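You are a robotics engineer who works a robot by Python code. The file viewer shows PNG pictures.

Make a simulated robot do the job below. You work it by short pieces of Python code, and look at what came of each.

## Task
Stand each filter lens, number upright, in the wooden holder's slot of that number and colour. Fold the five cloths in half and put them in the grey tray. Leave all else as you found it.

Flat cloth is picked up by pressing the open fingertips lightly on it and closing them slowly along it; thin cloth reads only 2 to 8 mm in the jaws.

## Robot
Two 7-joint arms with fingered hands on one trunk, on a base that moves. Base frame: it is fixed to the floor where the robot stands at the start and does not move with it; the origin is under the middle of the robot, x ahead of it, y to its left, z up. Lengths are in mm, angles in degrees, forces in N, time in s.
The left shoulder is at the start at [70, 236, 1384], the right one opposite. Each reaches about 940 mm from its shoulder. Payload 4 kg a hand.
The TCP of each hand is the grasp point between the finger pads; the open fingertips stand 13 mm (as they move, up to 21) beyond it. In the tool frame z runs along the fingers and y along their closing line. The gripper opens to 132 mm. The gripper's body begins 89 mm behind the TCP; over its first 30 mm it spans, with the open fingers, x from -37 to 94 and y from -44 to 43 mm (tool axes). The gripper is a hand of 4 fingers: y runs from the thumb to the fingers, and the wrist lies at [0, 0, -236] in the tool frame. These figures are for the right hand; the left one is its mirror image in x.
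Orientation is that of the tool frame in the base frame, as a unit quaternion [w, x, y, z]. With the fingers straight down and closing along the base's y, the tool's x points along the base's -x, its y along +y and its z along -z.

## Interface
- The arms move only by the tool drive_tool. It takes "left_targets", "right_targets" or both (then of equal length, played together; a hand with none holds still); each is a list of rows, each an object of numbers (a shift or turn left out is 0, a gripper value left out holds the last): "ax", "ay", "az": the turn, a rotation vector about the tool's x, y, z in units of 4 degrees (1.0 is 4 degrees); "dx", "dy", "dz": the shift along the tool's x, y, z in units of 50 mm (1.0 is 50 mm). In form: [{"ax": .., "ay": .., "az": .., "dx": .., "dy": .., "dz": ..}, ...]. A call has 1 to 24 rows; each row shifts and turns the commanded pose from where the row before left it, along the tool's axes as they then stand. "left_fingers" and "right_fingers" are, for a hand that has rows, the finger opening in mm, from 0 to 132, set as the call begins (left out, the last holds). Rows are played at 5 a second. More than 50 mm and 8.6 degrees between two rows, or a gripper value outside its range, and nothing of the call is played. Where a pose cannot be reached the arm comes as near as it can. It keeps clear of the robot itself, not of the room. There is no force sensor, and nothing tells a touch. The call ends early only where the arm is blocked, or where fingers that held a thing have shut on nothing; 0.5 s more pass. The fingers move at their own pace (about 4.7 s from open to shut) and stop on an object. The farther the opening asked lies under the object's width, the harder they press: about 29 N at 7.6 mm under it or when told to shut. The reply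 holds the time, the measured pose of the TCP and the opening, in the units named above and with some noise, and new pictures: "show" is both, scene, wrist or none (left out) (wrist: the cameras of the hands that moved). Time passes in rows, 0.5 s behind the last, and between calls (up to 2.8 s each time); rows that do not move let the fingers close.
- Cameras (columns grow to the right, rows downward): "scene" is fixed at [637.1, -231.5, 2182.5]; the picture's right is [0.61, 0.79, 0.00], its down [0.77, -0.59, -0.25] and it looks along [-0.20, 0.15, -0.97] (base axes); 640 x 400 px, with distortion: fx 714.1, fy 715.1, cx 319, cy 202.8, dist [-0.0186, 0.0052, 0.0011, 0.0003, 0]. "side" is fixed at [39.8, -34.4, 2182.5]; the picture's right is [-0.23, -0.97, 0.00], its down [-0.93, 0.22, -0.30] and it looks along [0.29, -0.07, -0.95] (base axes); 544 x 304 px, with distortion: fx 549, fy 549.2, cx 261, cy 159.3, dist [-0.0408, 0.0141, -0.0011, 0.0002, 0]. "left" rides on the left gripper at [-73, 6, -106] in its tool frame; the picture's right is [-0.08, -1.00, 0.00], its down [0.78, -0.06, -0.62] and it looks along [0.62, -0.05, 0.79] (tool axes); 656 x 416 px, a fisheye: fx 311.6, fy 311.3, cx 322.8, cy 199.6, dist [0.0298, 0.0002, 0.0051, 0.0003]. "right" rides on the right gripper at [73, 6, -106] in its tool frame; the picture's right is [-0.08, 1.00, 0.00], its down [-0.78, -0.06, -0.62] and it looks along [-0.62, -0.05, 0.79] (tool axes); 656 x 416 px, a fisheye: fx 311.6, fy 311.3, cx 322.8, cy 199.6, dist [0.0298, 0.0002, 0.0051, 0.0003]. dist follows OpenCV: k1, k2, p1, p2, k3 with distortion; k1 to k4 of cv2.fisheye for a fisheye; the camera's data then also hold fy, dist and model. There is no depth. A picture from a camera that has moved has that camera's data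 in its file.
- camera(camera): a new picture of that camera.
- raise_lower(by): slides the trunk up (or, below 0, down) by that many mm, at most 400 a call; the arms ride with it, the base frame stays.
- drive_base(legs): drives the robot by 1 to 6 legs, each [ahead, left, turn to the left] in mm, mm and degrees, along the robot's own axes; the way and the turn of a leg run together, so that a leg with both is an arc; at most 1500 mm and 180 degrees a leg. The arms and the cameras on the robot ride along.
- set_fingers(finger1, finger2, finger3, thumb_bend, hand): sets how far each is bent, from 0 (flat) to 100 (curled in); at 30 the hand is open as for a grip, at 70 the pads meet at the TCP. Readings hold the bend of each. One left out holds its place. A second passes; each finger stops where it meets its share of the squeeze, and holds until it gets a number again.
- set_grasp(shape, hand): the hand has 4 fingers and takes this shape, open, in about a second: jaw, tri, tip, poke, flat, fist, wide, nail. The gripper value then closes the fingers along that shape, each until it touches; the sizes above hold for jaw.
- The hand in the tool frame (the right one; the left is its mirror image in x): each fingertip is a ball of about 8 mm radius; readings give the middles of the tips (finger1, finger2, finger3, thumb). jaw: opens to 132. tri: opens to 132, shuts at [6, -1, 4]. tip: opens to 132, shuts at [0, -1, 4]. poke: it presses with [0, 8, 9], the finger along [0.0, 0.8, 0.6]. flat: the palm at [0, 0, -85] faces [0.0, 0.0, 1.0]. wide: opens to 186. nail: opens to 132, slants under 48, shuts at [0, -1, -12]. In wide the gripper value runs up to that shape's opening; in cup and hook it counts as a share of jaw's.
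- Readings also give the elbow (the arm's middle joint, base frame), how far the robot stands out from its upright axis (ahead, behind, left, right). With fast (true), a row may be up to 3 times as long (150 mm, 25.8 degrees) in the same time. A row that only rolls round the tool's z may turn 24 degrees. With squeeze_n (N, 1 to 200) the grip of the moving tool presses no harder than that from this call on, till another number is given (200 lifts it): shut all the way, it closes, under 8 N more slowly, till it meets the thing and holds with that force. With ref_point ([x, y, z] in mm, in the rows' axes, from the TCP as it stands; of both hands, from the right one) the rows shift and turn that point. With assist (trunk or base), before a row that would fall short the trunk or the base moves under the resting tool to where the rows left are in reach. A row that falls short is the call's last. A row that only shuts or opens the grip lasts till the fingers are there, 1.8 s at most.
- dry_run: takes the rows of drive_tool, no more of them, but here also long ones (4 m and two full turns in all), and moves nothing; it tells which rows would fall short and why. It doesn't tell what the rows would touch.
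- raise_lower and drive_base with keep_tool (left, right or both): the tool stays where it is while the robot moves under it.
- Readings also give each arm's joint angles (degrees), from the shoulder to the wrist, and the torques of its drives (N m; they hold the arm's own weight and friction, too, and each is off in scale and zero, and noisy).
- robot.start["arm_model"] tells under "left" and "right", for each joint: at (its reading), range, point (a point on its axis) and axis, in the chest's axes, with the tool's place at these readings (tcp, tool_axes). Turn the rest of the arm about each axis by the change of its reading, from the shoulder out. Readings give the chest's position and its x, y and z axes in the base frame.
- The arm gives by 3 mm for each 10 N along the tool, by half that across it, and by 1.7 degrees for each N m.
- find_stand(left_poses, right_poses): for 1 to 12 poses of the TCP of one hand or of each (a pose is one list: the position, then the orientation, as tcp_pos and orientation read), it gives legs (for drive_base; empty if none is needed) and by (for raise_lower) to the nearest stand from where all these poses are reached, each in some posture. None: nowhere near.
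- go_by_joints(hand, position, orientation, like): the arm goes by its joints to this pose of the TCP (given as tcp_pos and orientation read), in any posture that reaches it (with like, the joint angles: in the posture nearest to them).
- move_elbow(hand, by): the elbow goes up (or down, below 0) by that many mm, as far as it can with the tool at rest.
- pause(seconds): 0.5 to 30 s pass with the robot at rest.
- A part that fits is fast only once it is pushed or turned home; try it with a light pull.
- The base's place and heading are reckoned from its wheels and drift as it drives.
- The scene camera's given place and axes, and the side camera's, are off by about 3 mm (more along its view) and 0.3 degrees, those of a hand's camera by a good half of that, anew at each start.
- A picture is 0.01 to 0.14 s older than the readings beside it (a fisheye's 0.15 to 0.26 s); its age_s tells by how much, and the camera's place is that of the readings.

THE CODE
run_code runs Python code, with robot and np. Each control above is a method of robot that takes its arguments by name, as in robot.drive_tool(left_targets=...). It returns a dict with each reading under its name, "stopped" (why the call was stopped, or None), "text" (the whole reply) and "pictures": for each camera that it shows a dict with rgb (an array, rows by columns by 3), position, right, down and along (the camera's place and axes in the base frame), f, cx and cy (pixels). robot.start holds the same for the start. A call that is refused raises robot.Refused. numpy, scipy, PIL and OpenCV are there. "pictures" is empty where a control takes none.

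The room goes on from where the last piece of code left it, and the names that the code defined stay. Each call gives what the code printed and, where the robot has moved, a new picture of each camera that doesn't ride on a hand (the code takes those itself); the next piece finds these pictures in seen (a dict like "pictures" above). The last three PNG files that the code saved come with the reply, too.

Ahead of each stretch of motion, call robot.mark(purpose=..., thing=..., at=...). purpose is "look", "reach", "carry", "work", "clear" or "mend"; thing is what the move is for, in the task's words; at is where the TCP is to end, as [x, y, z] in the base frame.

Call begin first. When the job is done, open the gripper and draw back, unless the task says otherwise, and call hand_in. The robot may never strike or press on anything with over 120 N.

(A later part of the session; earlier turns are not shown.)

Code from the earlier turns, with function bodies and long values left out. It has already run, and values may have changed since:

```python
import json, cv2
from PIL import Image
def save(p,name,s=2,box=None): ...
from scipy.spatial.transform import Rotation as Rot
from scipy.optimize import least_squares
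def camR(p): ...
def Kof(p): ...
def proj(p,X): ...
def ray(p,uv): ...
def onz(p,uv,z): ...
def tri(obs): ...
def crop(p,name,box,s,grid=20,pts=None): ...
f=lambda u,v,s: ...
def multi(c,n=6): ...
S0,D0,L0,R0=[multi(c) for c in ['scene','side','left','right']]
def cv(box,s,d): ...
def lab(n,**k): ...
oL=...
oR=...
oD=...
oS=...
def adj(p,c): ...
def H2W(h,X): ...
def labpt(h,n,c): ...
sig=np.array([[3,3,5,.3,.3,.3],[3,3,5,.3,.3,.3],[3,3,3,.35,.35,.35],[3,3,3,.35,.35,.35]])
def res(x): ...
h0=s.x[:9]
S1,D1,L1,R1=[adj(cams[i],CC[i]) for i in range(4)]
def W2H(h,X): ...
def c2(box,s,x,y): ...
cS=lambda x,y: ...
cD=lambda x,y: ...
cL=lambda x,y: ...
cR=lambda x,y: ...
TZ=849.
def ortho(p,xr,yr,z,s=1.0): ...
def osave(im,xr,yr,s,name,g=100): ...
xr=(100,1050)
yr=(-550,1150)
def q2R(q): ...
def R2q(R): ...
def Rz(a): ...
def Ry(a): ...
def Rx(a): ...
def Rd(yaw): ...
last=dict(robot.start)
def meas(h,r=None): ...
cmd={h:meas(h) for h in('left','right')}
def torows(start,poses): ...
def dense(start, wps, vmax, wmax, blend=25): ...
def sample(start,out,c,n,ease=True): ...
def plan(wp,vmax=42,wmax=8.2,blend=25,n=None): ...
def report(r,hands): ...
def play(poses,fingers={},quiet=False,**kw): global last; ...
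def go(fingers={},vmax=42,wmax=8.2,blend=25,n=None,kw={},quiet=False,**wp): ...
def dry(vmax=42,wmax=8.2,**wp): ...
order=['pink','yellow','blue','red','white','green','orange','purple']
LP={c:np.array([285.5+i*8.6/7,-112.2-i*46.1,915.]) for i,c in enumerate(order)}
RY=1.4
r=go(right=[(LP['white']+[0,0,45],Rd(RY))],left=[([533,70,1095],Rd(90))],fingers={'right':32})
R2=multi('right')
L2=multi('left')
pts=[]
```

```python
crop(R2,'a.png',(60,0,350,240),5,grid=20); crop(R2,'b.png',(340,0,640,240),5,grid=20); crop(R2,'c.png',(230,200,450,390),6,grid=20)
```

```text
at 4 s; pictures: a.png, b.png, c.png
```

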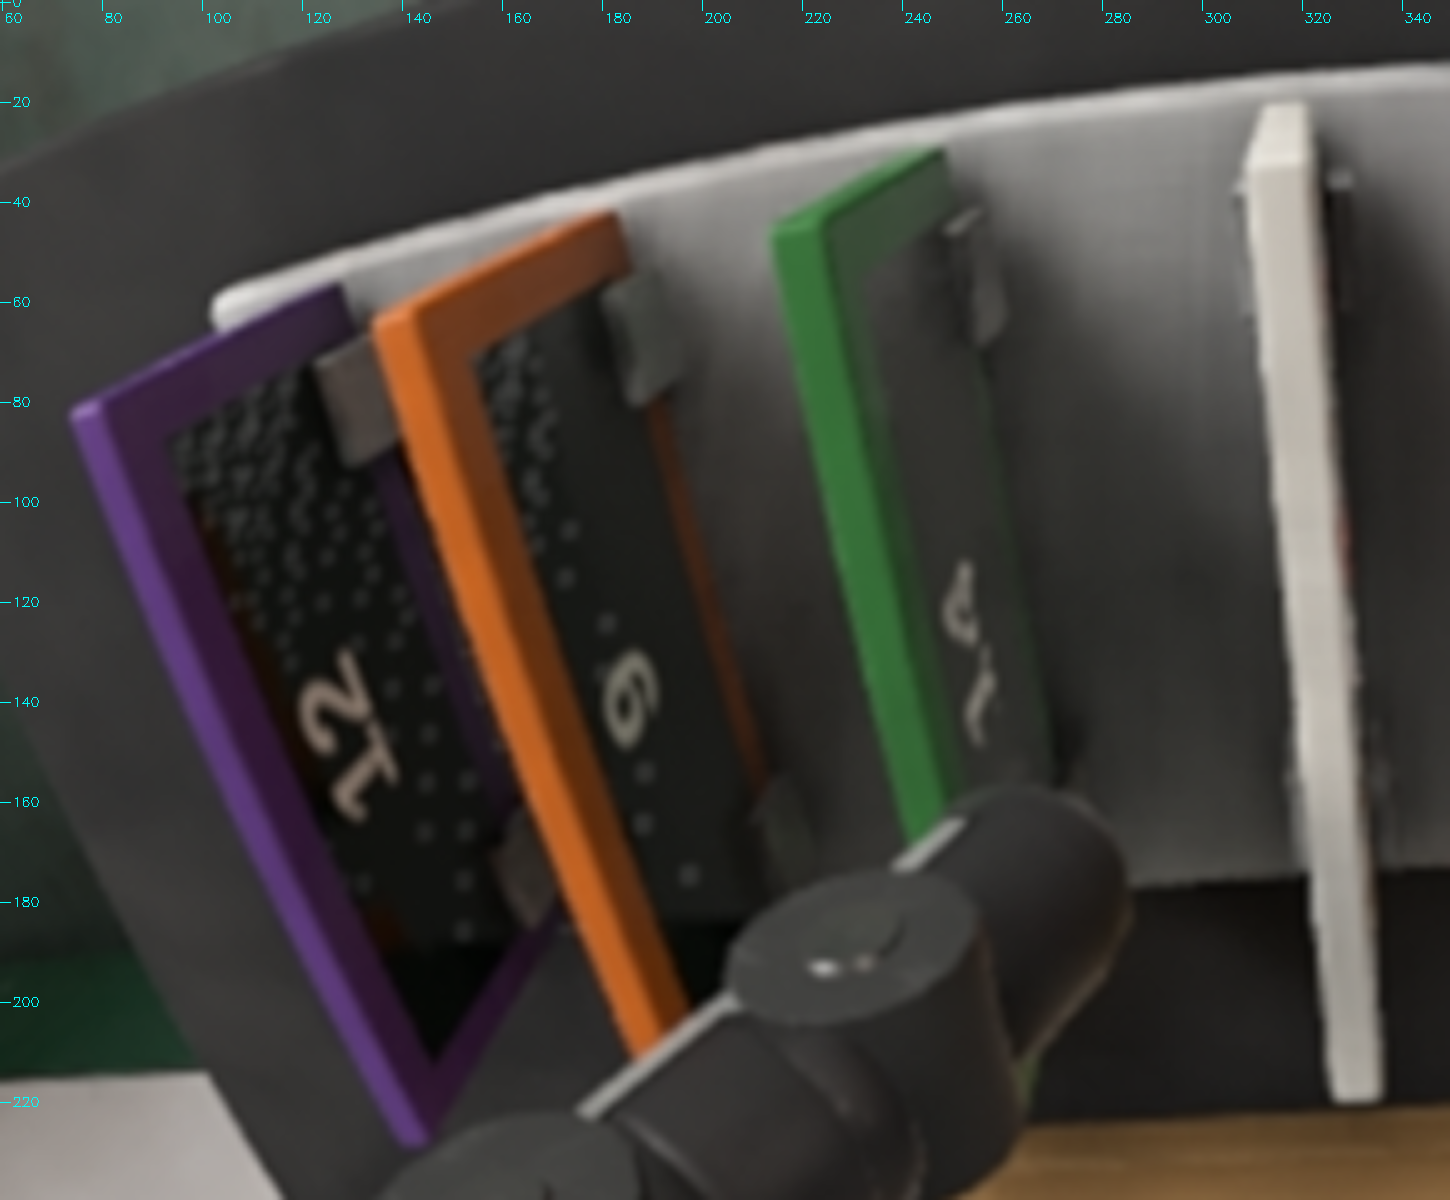

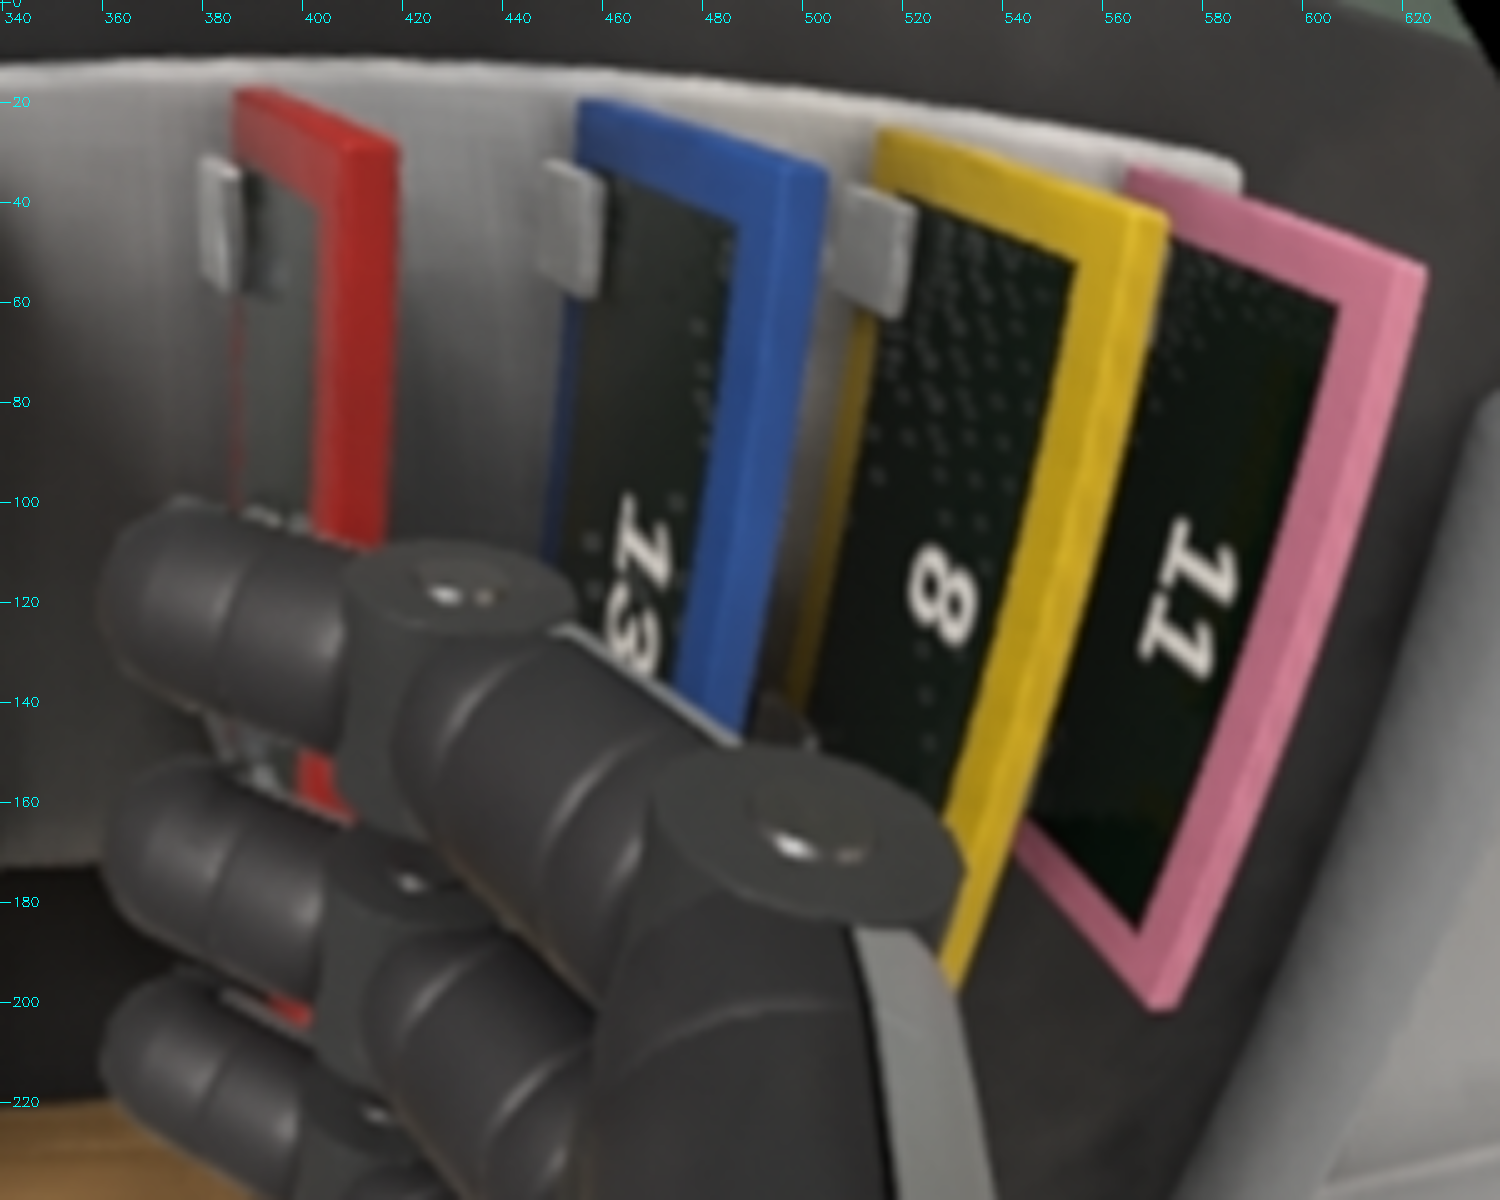

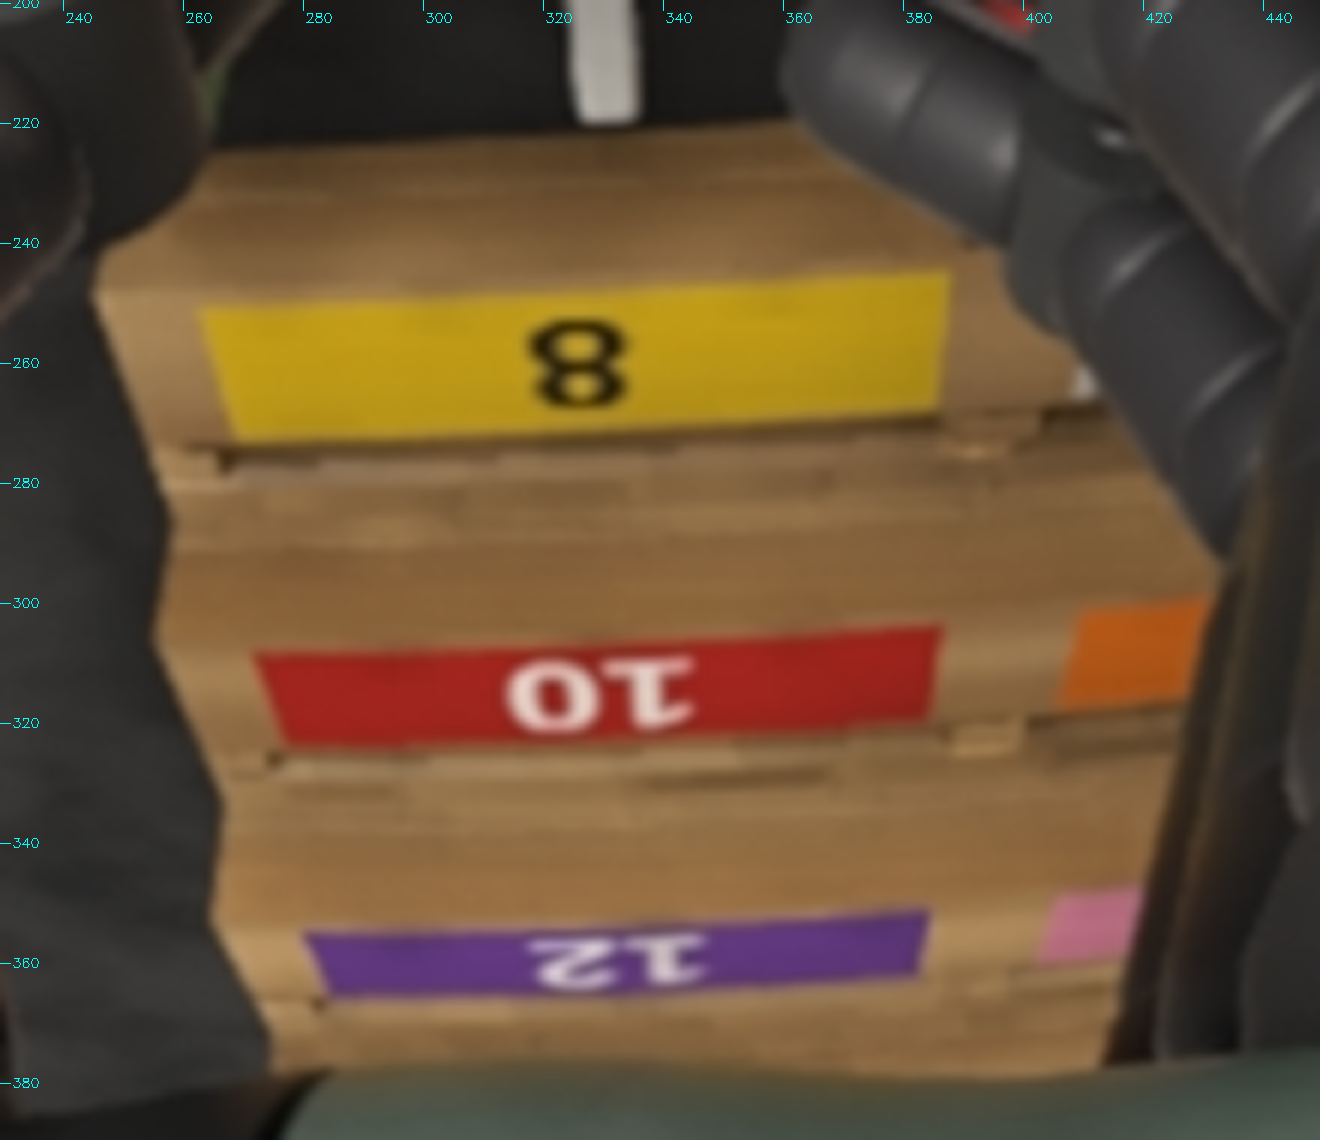

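```python
# lens corner keys: (colour, sx(-1 near,+1 far), sy(-1,0,+1), top(1)/bottom(0))
lR2={**cv((60,0),5,{('purple',-1,-1,1):(70,412),('purple',-1,1,1):(100,400),('purple',-1,1,0):(341,283),('purple',1,-1,1):(403,1145),('purple',1,1,1):(430,1143),
('orange',-1,-1,1):(372,322),('orange',-1,1,1):(412,305),('orange',-1,1,0):(613,210),('green',-1,-1,1):(770,233),('green',-1,1,1):(820,218),('green',-1,1,0):(944,147),
('white',-1,-1,1):(1247,166),('white',-1,1,1):(1310,161),('white',-1,-1,0):(1265,103),('white',-1,1,0):(1305,101),('white',1,-1,1):(1332,1103),('white',1,1,1):(1383,1101)}),
**cv((340,0),5,{('red',-1,-1,1):(345,145),('red',-1,1,1):(400,147),('red',-1,-1,0):(233,90),('blue',-1,-1,1):(787,166),('blue',-1,1,1):(828,171),('blue',-1,-1,0):(580,98),
('yellow',-1,-1,1):(1137,211),('yellow',-1,1,1):(1168,218),('yellow',-1,-1,0):(878,127),('pink',-1,-1,1):(1395,262),('pink',-1,1,1):(1428,268),('pink',-1,-1,0):(1129,165),('pink',1,1,1):(1176,1008),('pink',1,-1,1):(1146,1010)})}
oR2=cv((230,200),6,{**lab(8,BR=(198,309),BL=(952,269),TL=(938,408),TR=(233,443)),**lab(10,BR=(252,653),BL=(945,625),TL=(931,718),TR=(288,749)),**lab(12,BR=(301,932),BL=(932,909),TL=(920,976),TR=(330,997)),**lab(9,BR=(1082,610),TR=(1058,711)),**lab(11,BR=(1054,897),TR=(1036,963))})
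lS={('pink',1,0,1):cS(975,293),('pink',-1,0,1):cS(790,63),('yellow',1,0,1):cS(876,370),('green',1,0,1):cS(468,696),('orange',1,0,1):cS(364,775),('orange',-1,0,1):cS(179,527),('purple',-1,0,1):cS(73,605),('white',-1,0,1):cS(387,369),('red',-1,0,1):cS(489,290),('blue',-1,0,1):cS(591,215),('yellow',-1,0,1):cS(691,139),('green',-1,0,1):cS(283,446)}
lD={('pink',1,0,1):cD(262,884),('yellow',1,0,1):cD(374,854),('blue',1,0,1):cD(486,825),('red',1,0,1):cD(597,798),('white',1,0,1):cD(707,768),('green',1,0,1):cD(818,741),('orange',1,0,1):cD(926,712),('purple',1,0,1):cD(1036,686)}
lL={('pink',1,0,1):cL(326,329),('pink',-1,0,1):cL(236,699),('yellow',1,0,1):cL(537,340),('green',1,0,1):cL(1213,379),('orange',1,0,1):cL(1343,388),('orange',-1,0,1):cL(1157,697),('purple',1,0,1):cL(1457,395),('purple',-1,0,1):cL(1269,694),('orange',1,0,0):cL(1239,260),('yellow',-1,0,1):cL(415,709),('blue',-1,0,1):cL(584,704)}
lR={('yellow',1,0,1):cR(1542,349),('green',1,0,1):cR(826,262),('orange',1,0,1):cR(568,255),('purple',1,0,1):cR(281,255),('white',1,0,1):cR(1053,282),('red',1,0,1):cR(1244,302),('blue',1,0,1):cR(1405,325)}
CAM={'right':(np.array([73,6,-106.]),None),'left':(np.array([-73,6,-106.]),None)}
def adjm(p,m):  # mount correction in camera axes
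    Rc=camR(p).T; return adj(p,np.r_[Rc@m[:3],Rc@m[3:]])
def lenspt(g,lx,k):
    i=order.index(k[0]); c=np.array([lx[i,0],lx[i,1],g[3]])
    return c+Rz(g[4])@Rx(lx[i,2])@np.array([k[1]*g[0]/2,k[2]*g[2]/2,(k[3]-1)*g[1]])
views=[(S0,oS,lS,'f'),(D0,oD,lD,'f'),(L0,oL,lL,'l'),(R0,oR,lR,'r'),(R2,oR2,lR2,'r')]
def res(x):
    h=x[:9];g=x[9:14];lx=x[14:38].reshape(8,3);m=x[38:44]; r=list(m/np.array([2,2,2,.3,.3,.3]))+list(lx[:,2]/2)
    for i,(p,o,l,t) in enumerate(views):
        c=x[44+6*i:50+6*i]; q=adj(adjm(p,m) if t=='r' else p,c)
        for (n,k),uv in o.items(): r+=list((proj(q,labpt(h,n,k))[0]-uv)/.4)
        for k,uv in l.items(): r+=list((proj(q,lenspt(g,lx,k))[0]-uv)/.5)
        r+=list(c/(sig[0] if t=='f' else np.array([2.5,2.5,2.5,.4,.4,.4])))
    return np.array(r)
x0=np.r_[h0,114,57,6,915,1.4,np.array([[LP[c][0],LP[c][1],0] for c in order]).ravel(),np.zeros(6+30)]
s=least_squares(res,x0,loss='soft_l1'); x=s.x
print('h',x[:9]);print('g',x[9:14]);print(x[14:38].reshape(8,3));print('m',x[38:44]);print(x[44:].reshape(-1,6));print(np.std(s.fun))
h1=x[:9].copy();g1=x[9:14].copy();lx1=x[14:38].reshape(8,3).copy();m1=x[38:44].copy();C1=x[44:].reshape(-1,6).copy()
def tipcircles(p,r,hand,name,box,sc):
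    T,R=meas(hand,r); pts=[]
    for t in r[hand+'_fingertips']:
        c=T+R@np.array(t); d=c-p['position']; d/=np.linalg.norm(d); a=np.cross(d,[0,0,1.]);a/=np.linalg.norm(a);b=np.cross(d,a)
        pts+=[c+8*(a*np.cos(k)+b*np.sin(k)) for k in np.linspace(0,6.28,16)]
    crop(p,name,box,sc,pts=proj(p,pts))
tipcircles(R2,last,'right','a.png',(220,80,440,260),6)
```

```text
h [ 427.08 -236.42  879.76    0.9    56.05   24.1   132.36   30.21  110.31]
g [113.69  56.36   5.36 916.13   1.46]
[[ 286.21 -112.62    0.93]
 [ 287.37 -158.22    0.03]
 [ 288.6  -204.38    0.26]
 [ 289.86 -250.5    -0.12]
 [ 290.93 -296.56   -0.36]
 [ 291.87 -342.8    -0.38]
 [ 292.91 -389.01   -0.92]
 [ 293.75 -435.14   -0.33]]
m [-0.34 -1.17 -0.46  0.32 -0.02 -0.02]
[[-0.38  0.07  0.67 -0.26 -0.08  0.06]
 [ 0.41  0.05 -2.33  0.04 -0.03 -0.12]
 [ 2.22  0.34  0.84  0.16  0.41  0.45]
 [-0.87  0.88 -0.12  0.03  0.33  0.  ]
 [-0.92 -1.43 -0.32 -0.06  0.15  0.01]]
0.7187856433033138
at 4 s; pictures: a.png
```

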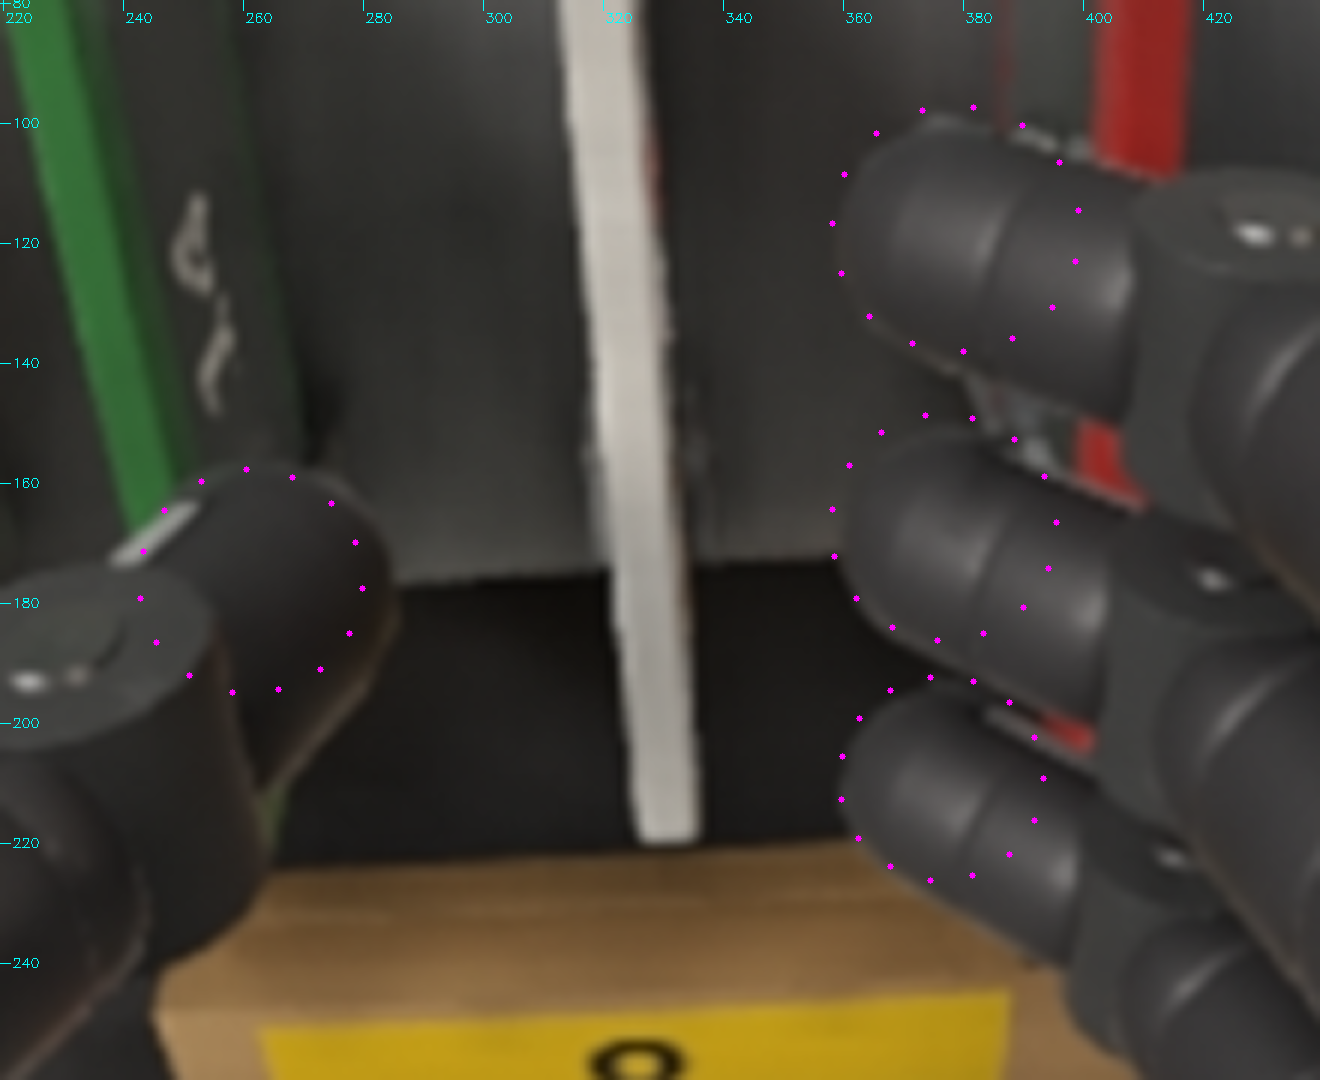

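```python
for h in cmd: cmd[h]=(cmd[h][0]+[-.9,.3,.5],cmd[h][1])
LP={c:np.array([lx1[i,0],lx1[i,1],g1[3]]) for i,c in enumerate(order)}
off=np.array([.9,1.3,.3])
tg=LP['white']+off+[0,0,-3.5]
robot.mark(purpose='reach',thing='white filter lens 7',at=list(tg))
r=go(right=[(tg,Rd(RY))],vmax=22)
def grip(h,w,sq=None,n=1):
    kw={} if sq is None else dict(squeeze_n=sq)
    hs=[h] if isinstance(h,str) else h
    return play({k:[cmd[k]]*n for k in hs},{k:w for k in hs},**kw)
R3=multi('right',3)
r=grip('right',0,12); print(r['right_fingertips'])
R4=multi('right',4)
crop(R3,'a.png',(160,0,500,300),3);crop(R4,'b.png',(160,0,500,300),3)
```

```text
right t 5.1 pos [ 291.8 -294.7  914.3] err [-0.03  0.56  1.37] [ 0.12 -0.11 -0.14] w 31.0 J [-66.3, 140.8, 10.9, 135.7, -27.2, -23.3, 67.2]
right t 7.2 pos [ 292.1 -294.9  913.4] err [0.27 0.36 0.47] [ 0.12 -0.11 -0.14] w 2.9 J [-66.5, 140.8, 11.0, 135.5, -27.2, -23.3, 67.1]
[[23.2, 8.9, 5.1], [-0.7, 9.0, 5.6], [-22.8, 8.8, 4.4], [-0.6, -9.7, 3.2]]
at 7 s; pictures: scene, side, a.png, b.png
```

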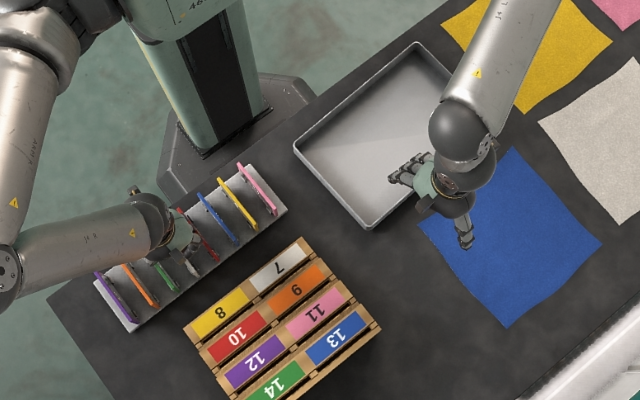

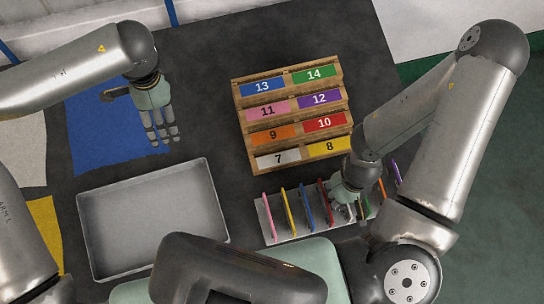

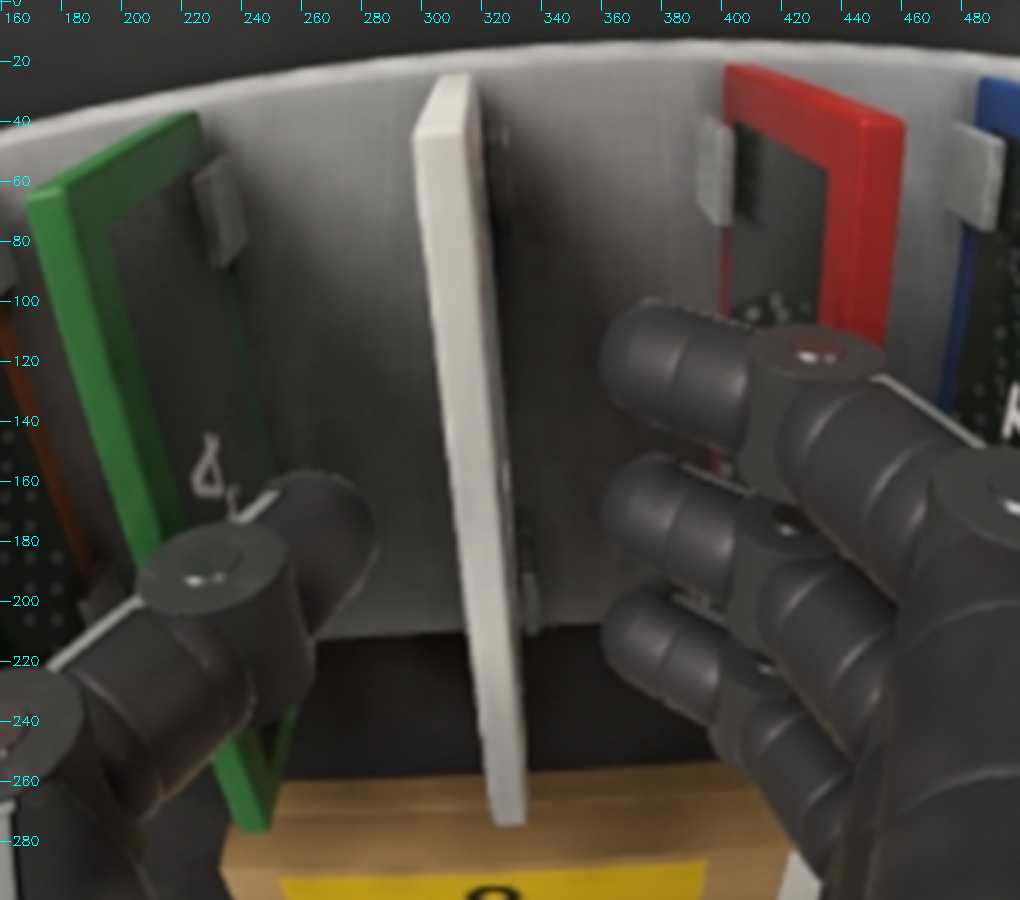

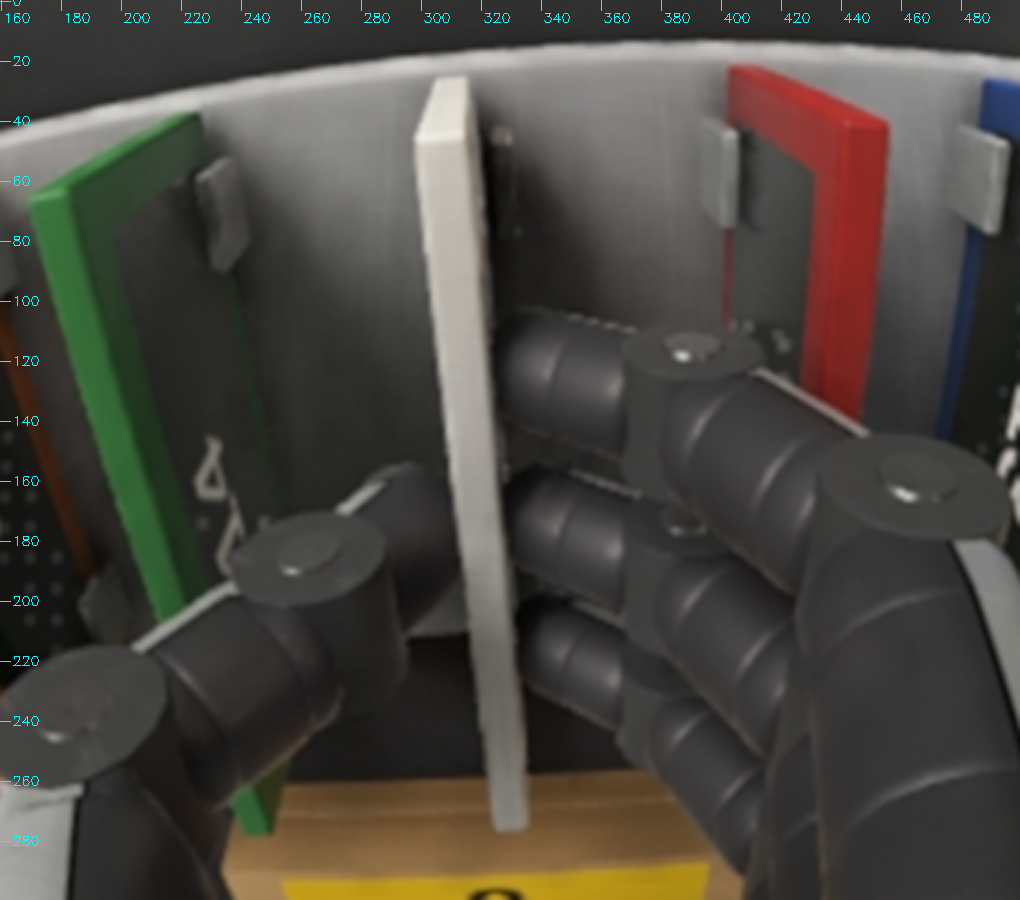

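```python
def slot(n):
    t=(n-7)//2; s=1 if n%2 else -1
    return H2W(h1,[t*h1[4]+23.3,s*h1[6]/2,t*h1[5]])
HY=90+h1[3]
sp=slot(7); hov=sp+off*[1,1,0]+[0,0,53.5+12]
robot.mark(purpose='carry',thing='white filter lens 7',at=list(sp+[0,0,38]))
p0=cmd['right'][0]
r=go(right=[(p0+[0,0,85],Rd(RY)),([hov[0],hov[1],p0[2]+85],Rd(HY)),(hov,Rd(HY))],blend=30)
R5=multi('right',4); L5=multi('left',4)
crop(R5,'a.png',(0,0,656,416),2,grid=50);crop(R5,'b.png',(180,0,460,260),5);crop(L5,'c.png',(180,140,420,360),5)
```

```text
right t 10.1 pos [ 421.5 -190.9  999.8] err [-28.74 -22.32  54.54] [  0.16   0.16 -16.27] w 2.2 J [-66.4, 146.5, 44.6, 123.7, -53.1, 0.1, 7.6]
at 10 s; pictures: scene, side, a.png, b.png, c.png
```

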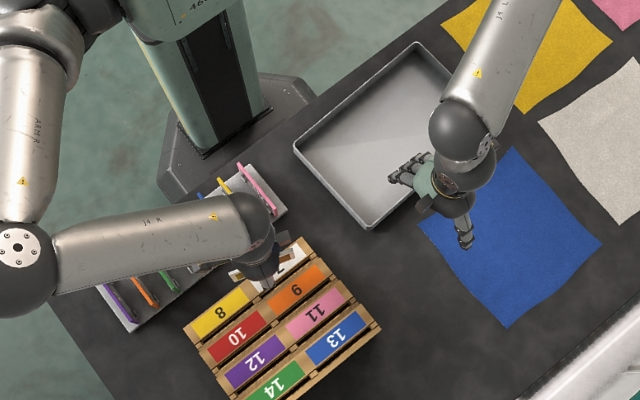

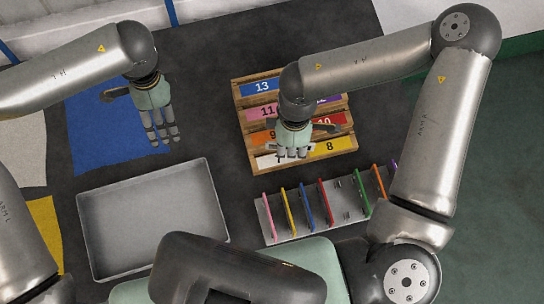

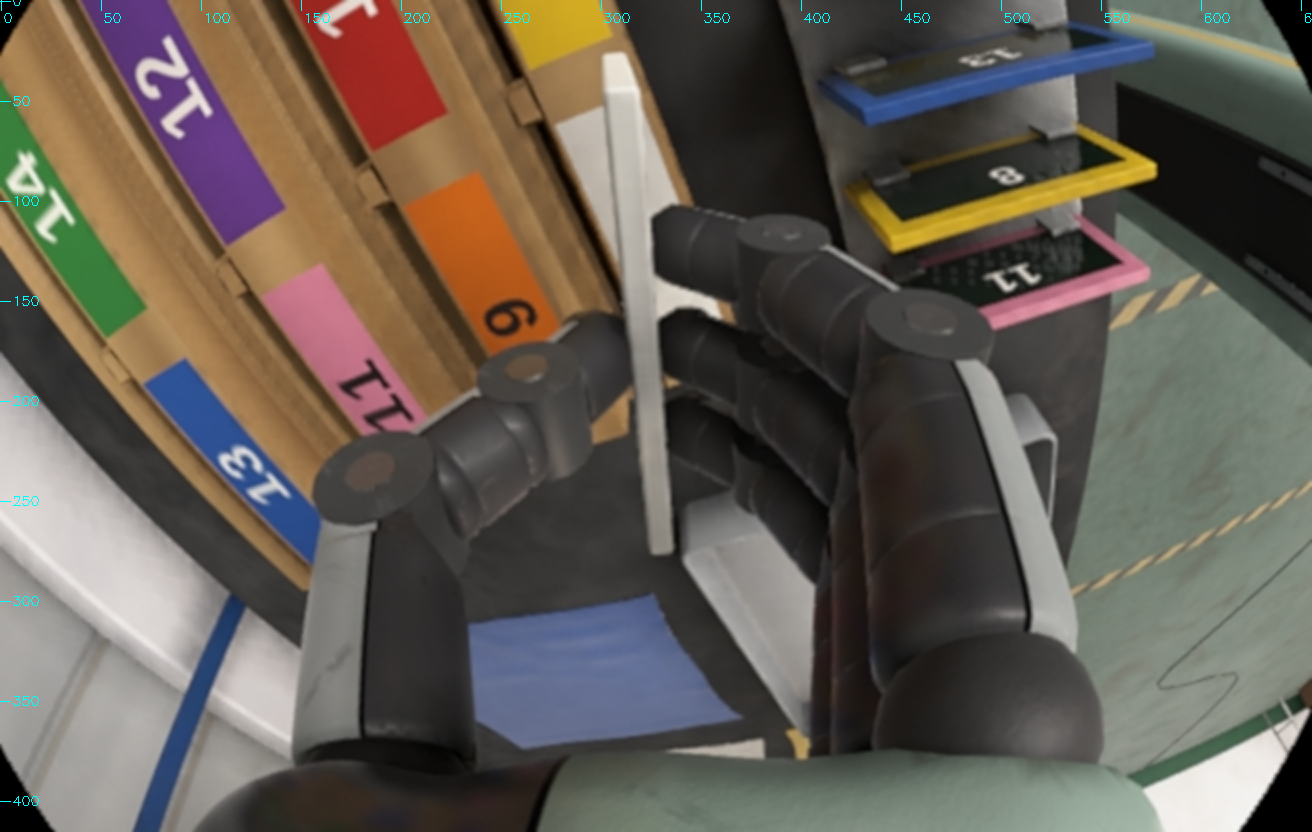

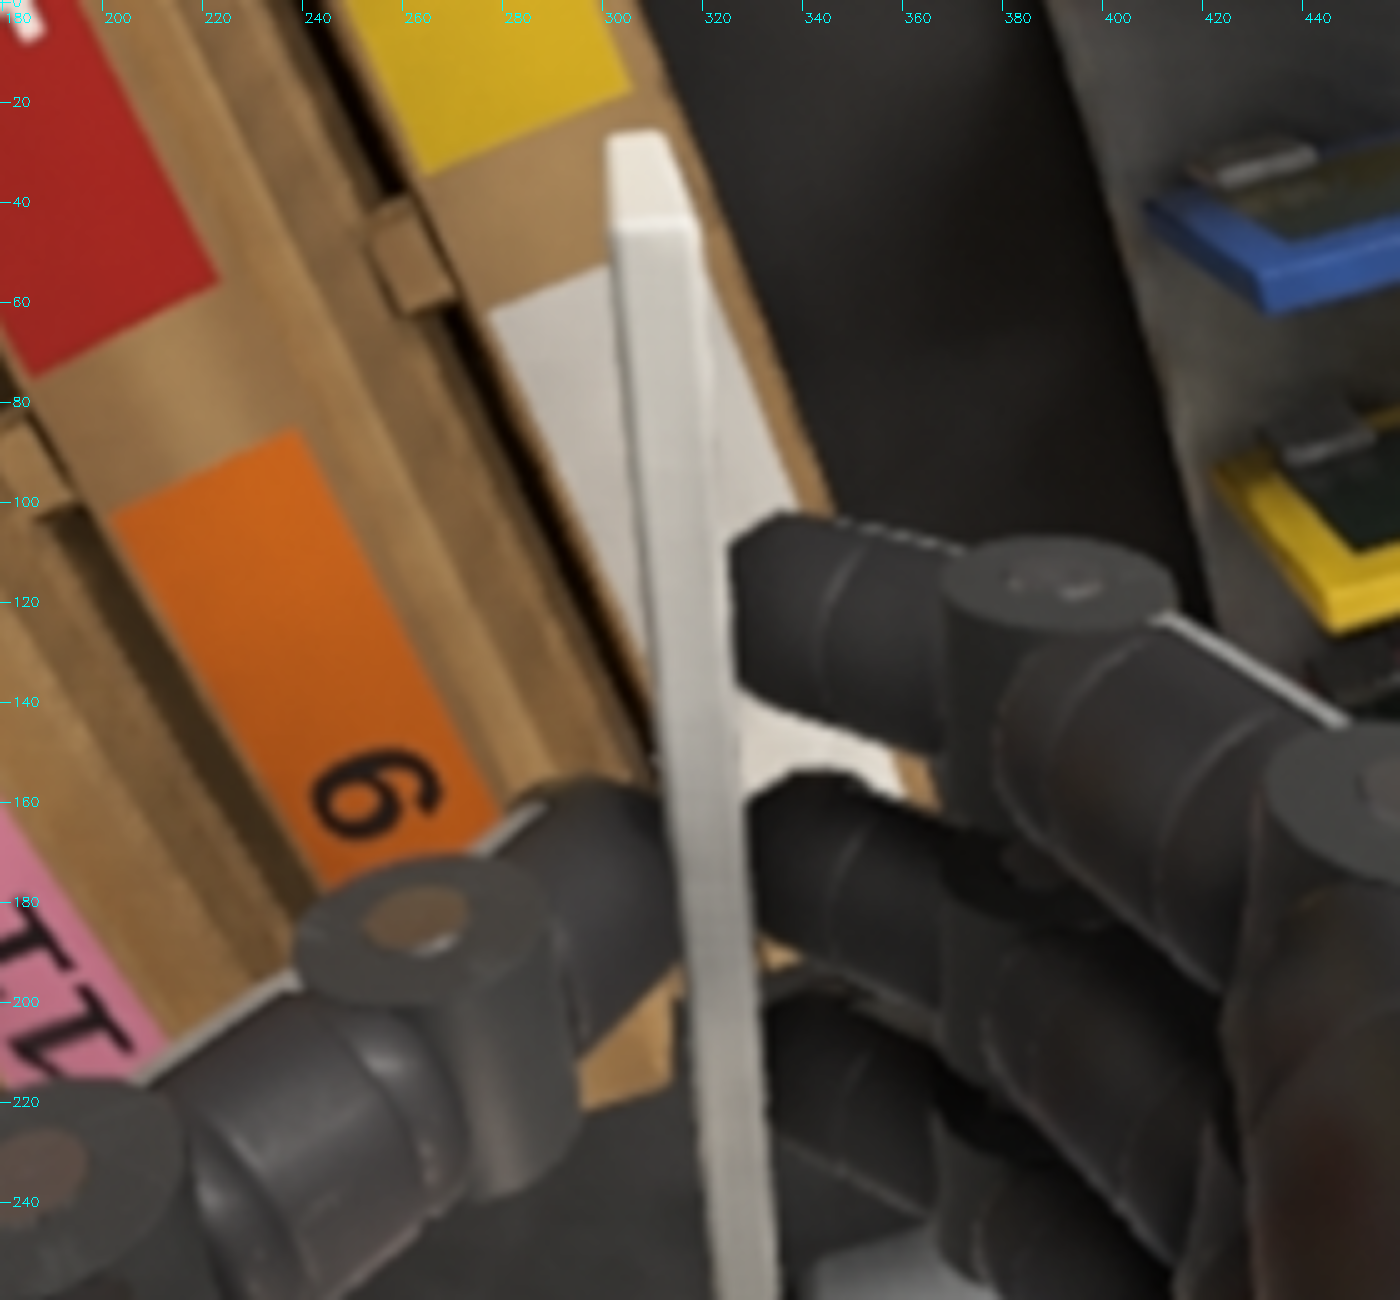

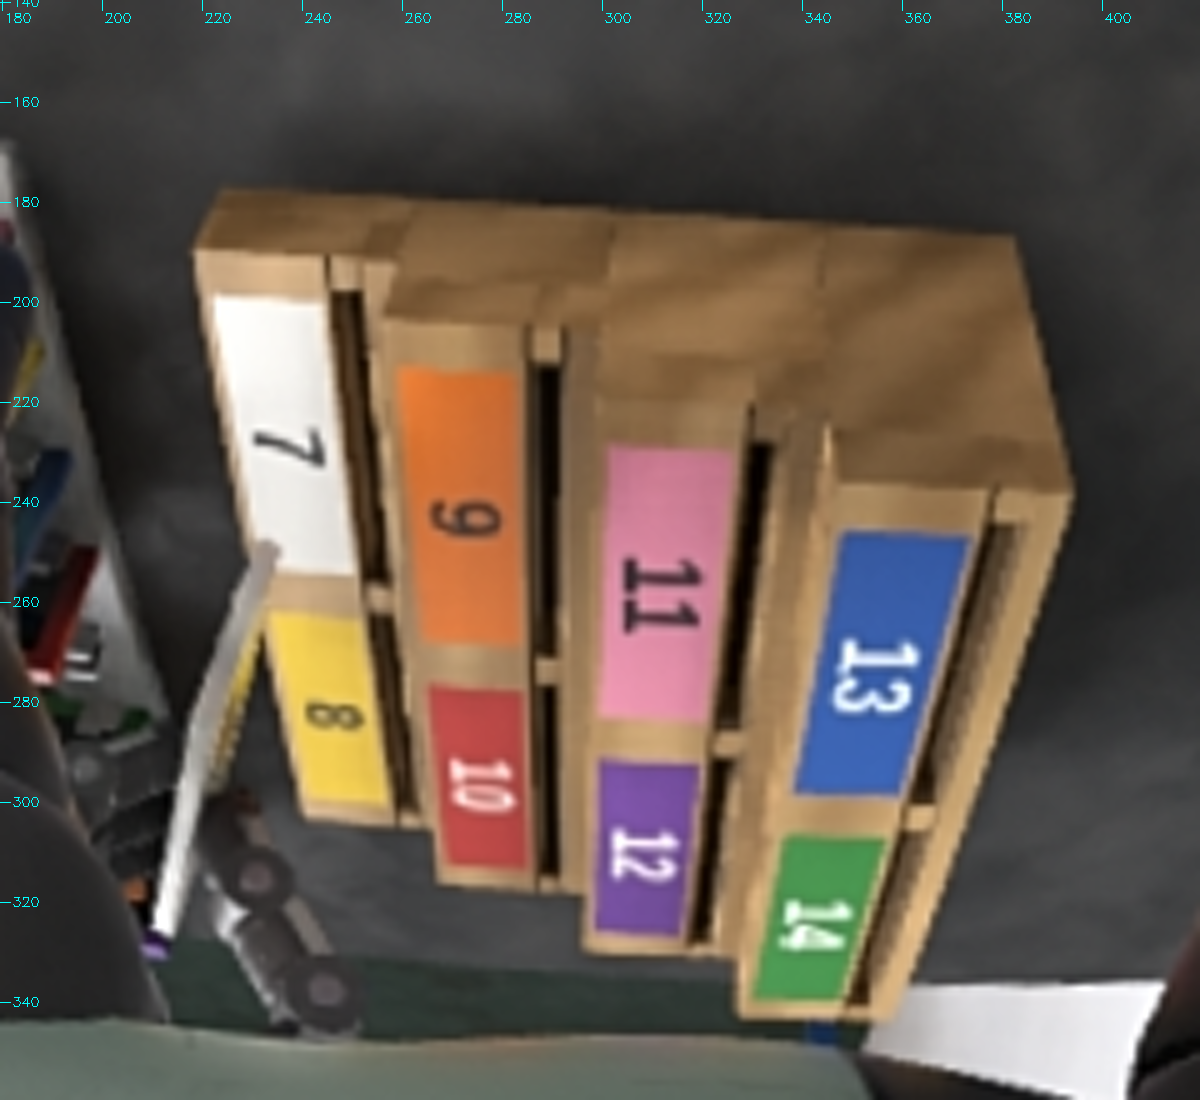

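```python
print(r['text'])
cmd['right']=meas('right')
dry(right=[([hov[0],hov[1],998],Rd(HY)),(hov,Rd(HY))])
```

```text
time_s: 10.1
left_tcp_pos: [531.9, 71.6, 1096.2]
left_orientation: [-0.002, -0.707, 0.707, 0.001]
left_gripper_width: 131.8
left_shape: jaw
left_bend: [30.0, 30.0, 30.0, 30.0]
left_fingertips: [[-22.7, 73.8, 4.9], [0.1, 75.0, 5.2], [23.5, 73.8, 5.4], [-0.6, -76.0, 3.8]]
left_joint angles: [111.1, 17.5, -115.0, 96.8, -69.2, 17.9, -11.7]
left_joint torques: [23.63, 3.42, 5.44, -3.74, -0.02, 0.24, 0.17]
left_elbow: [392.0, 313.1, 1494.1]
right_tcp_pos: [421.5, -190.9, 999.8]
right_orientation: [0.0, -0.606, 0.795, 0.002]
right_gripper_width: 2.2
right_shape: jaw
right_bend: [69.0, 70.0, 70.0, 69.0]
right_fingertips: [[23.2, 8.9, 5.1], [-0.7, 9.0, 5.6], [-22.8, 8.8, 4.4], [-0.6, -9.7, 3.2]]
right_joint angles: [-66.4, 146.5, 44.6, 123.7, -53.1, 0.1, 7.6]
right_joint torques: [16.73, 0.86, 6.19, 0.28, 0.14, -0.17, 0.2]
right_elbow: [355.1, -408.9, 1484.0]
right hand out of reach, approached as far as the arm can: row 12 (row 12: joint 1, 2 at its end (1 is at the shoulder); short by 11.0 mm and 5.0 degrees)
right joints allow a turn about the tool's z of: [160.0, -180.0]
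trunk travel left (down, up): [-863.0, 77.0]
robot x, y, heading: [-1.1, -0.6, -0.2]
stands out: [620.0, 290.0, 390.0, 490.0]
chest position: [5.3, -0.7, 1383.7]
chest axes: [[1.0, 0.0, -0.0039], [0.0, 1.0, 0.0006], [0.0039, -0.0006, 1.0]]
5 right hand would fall short: row 1, 2, 3, 4, 5 (row 1: joint 1, 2 at its end (1 is at the shoulder); short by 4.0 mm and 1.0 degrees; another posture of the arm reaches the last pose; with assist the robot looks for a place from which the rows are in reach)
right fingertips at the last pose, as now bent (base frame): [[441.0, -192.0, 940.0], [441.0, -169.0, 940.0], [441.0, -146.0, 940.0], [460.0, -169.0, 942.0]]
at 10 s; pictures: scene, side
```

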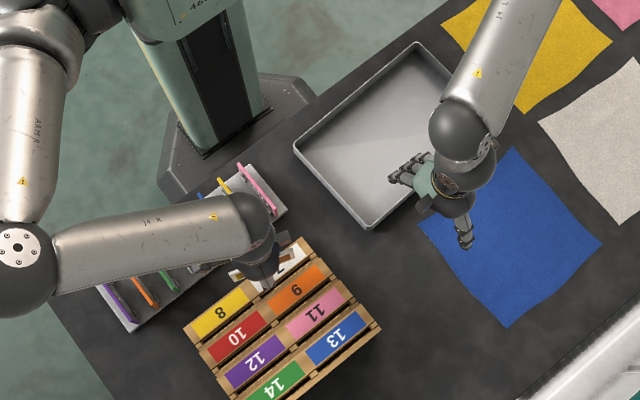

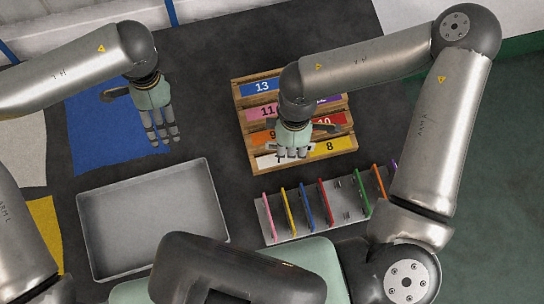

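```python
AM=robot.start['arm_model']
def fk(h,q,full=False):
    m=AM[h]; R=np.eye(3); t=np.zeros(3); pts=[]
    for i in range(7):
        a=np.array(m['axis'][i]);a=a/np.linalg.norm(a); p=np.array(m['point'][i])
        pts.append(R@p+t)
        Ri=Rot.from_rotvec(a*np.radians(q[i]-m['at'][i])).as_matrix()
        t=R@(p-Ri@p)+t; R=R@Ri
    T=R@np.array(m['tcp'])+t; RR=R@np.array(m['tool_axes']).T
    return (T,RR,np.array(pts)) if full else (T,RR)
def chest(r=None):
    r=r or last; return np.array(r['chest position']),np.array(r['chest axes']).T
cp,cR_=chest()
for h in('left','right'):
    T,RR,pts=fk(h,last[h+'_joint angles'],True); print(h,cp+cR_@T,last[h+'_tcp_pos'],cp+cR_@pts[3],last[h+'_elbow'])
def ik(h,p,R,q0,cp,w=.02,margin=2):
    rg=np.array(AM[h]['range']); lo,hi=rg[:,0]+margin,rg[:,1]-margin
    def rs(q):
        T,RR=fk(h,q); return np.r_[T+cp-p,np.degrees(Rot.from_matrix(RR@R.T).as_rotvec())*4,w*(q-q0)]
    s=least_squares(rs,np.clip(q0,lo+.01,hi-.01),bounds=(lo,hi),max_nfev=60); return s.x,np.linalg.norm(s.fun[:6])
qA=np.array(last['right_joint angles']); qB=np.array([113.6,33.5,-135.4,123.7,-53.1,0.1,7.6])
print(fk('right',qA,True)[0],fk('right',qB,True)[0])
np.set_printoptions(precision=0)
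tests={'pinkhi':(LP['pink']+[0,0,80],Rd(1)),'pink':(LP['pink'],Rd(1)),'bluehi':(LP['blue']+[0,0,80],Rd(1)),'redhi':(LP['red']+[0,0,80],Rd(1)),'purplehi':(LP['purple']+[0,0,80],Rd(1)),'7':(slot(7)+[0,0,40],Rd(91)),'8':(slot(8)+[0,0,40],Rd(91)),'13':(slot(13)+[0,0,40],Rd(91)),'14':(slot(14)+[0,0,40],Rd(91))}
for nm,q0 in(('A',qA),('B',qB)):
  for d in([0,0,0],[0,0,-100],[-60,0,-150]):
    print(nm,d)
    for k,(p,R) in tests.items():
        q,e=ik('right',p,R,q0,cp+d); print('  ',k,q,round(e,1))
np.set_printoptions(precision=2)
```

```text
left [ 528.78   73.79 1098.15] [531.9, 71.6, 1096.2] [ 392.94  314.74 1493.28] [392.0, 313.1, 1494.1]
right [ 418.   -188.96 1001.61] [421.5, -190.9, 999.8] [ 356.51 -407.   1484.53] [355.1, -408.9, 1484.0]
[ 414.19 -188.49 -380.36] [ 414.23 -188.45 -380.34]
A [0, 0, 0]
   pinkhi [-64. 145.  42. 142. -44.  -7.  92.] 55.4
   pink [-64. 145.  25. 141. -27. -16.  80.] 93.7
   bluehi [-64. 145.  36. 142. -48. -11.  90.] 15.9
   redhi [-64. 132.  35. 142. -54. -12.  80.] 14.7
   purplehi [-25. 127. -23. 133. -30.  -3.  41.] 0.0
   7 [-64. 145.  28. 121. -30.  -3. -18.] 69.2
   8 [-64. 145.  17. 113. -28.   1. -27.] 14.3
   13 [-64. 145.  39. 102. -38.  10. -26.] 87.2
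   14 [-64. 145.  31.  91. -39.  18. -36.] 42.1
A [0, 0, -100]
   pinkhi [-64. 145.  67. 142. -64.  13. 104.] 37.3
   pink [-64. 145.  47. 142. -48.  -3.  95.] 49.6
   bluehi [-64. 134.  64. 142. -72.  13.  92.] 41.3
   redhi [-64. 121.  63. 142. -78.  12.  79.] 40.8
   purplehi [ -4. 138. -29. 139. -34.  11.  43.] 0.0
   7 [-64. 145.  46. 121. -52.   4. -11.] 18.3
   8 [-58. 133.  34. 118. -53.   6. -29.] 0.0
   13 [-64. 145.  54.  97. -57.  16. -29.] 55.2
   14 [-64. 145.  47.  83. -63.  24. -44.] 11.3
A [-60, 0, -150]
   pinkhi [-64. 145.  79. 139. -75.  17. 104.] 7.8
   pink [-64. 145.  60. 139. -60.   3.  99.] 24.8
   bluehi [-64. 129.  78. 142. -82.  17.  90.] 2.9
   redhi [-58. 121.  70. 142. -82.  17.  80.] 2.8
   purplehi [ -1. 127. -10. 130. -57.  21.  42.] 0.0
   7 [-64. 145.  54. 111. -60.  12. -18.] 17.7
   8 [-54. 139.  36. 108. -55.  17. -32.] 0.0
   13 [-64. 145.  59.  89. -60.  18. -35.] 75.8
   14 [-64. 145.  53.  75. -67.  24. -51.] 37.9
B [0, 0, 0]
   pinkhi [ 107.   19. -127.  141.  -57.  -13.  113.] 0.0
   pink [  92.   19. -130.  132.  -57.  -23.  104.] 0.0
   bluehi [  83.   50. -103.  142.  -82.  -15.   91.] 12.4
   redhi [  81.   62. -100.  142.  -82.  -15.   79.] 12.4
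   purplehi [ 111.   97. -126.  131.  -80.  -11.   32.] 0.0
   7 [ 103.   25. -139.  110.  -45.   -2.  -12.] 0.0
   8 [ 106.   44. -145.  110.  -45.   -2.  -32.] 0.0
   13 [ 107.   13. -142.   78.  -45.   25.  -24.] 0.0
   14 [ 108.   27. -145.   77.  -47.   25.  -39.] 0.0
B [0, 0, -100]
   pinkhi [101.  28. -96. 142. -82.   9. 113.] 21.8
   pink [  89.   28. -103.  142.  -82.  -11.  113.] 2.5
   bluehi [ 105.   49. -103.  142.  -82.   12.   91.] 40.5
   redhi [ 109.   60. -109.  142.  -82.   12.   79.] 40.5
   purplehi [ 137.   77. -145.  132.  -82.    3.   49.] 68.5
   7 [ 115.   29. -135.  118.  -52.    6.   -9.] 0.0
   8 [ 122.   47. -145.  118.  -54.    6.  -29.] 0.0
   13 [ 118.   15. -140.   83.  -51.   32.  -24.] 0.0
   14 [ 120.   28. -145.   82.  -54.   32.  -40.] 0.0
B [-60, 0, -150]
   pinkhi [ 129.   29. -116.  139.  -61.   19.  106.] 0.0
   pink [ 118.   25. -122.  137.  -59.    4.  105.] 0.0
   bluehi [ 116.   51. -102.  142.  -82.   17.   90.] 3.0
   redhi [ 122.   59. -110.  142.  -82.   17.   80.] 2.8
   purplehi [ 145.   71. -145.  124.  -82.   13.   45.] 53.9
   7 [ 120.   27. -134.  108.  -55.   17.  -14.] 0.0
   8 [ 126.   41. -144.  108.  -55.   17.  -32.] 0.0
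   13 [ 118.    7. -145.   64.  -53.   47.  -32.] 0.0
   14 [ 116.   19. -145.   60.  -61.   44.  -50.] 0.0
at 10 s; pictures: none, as the robot has not moved
```

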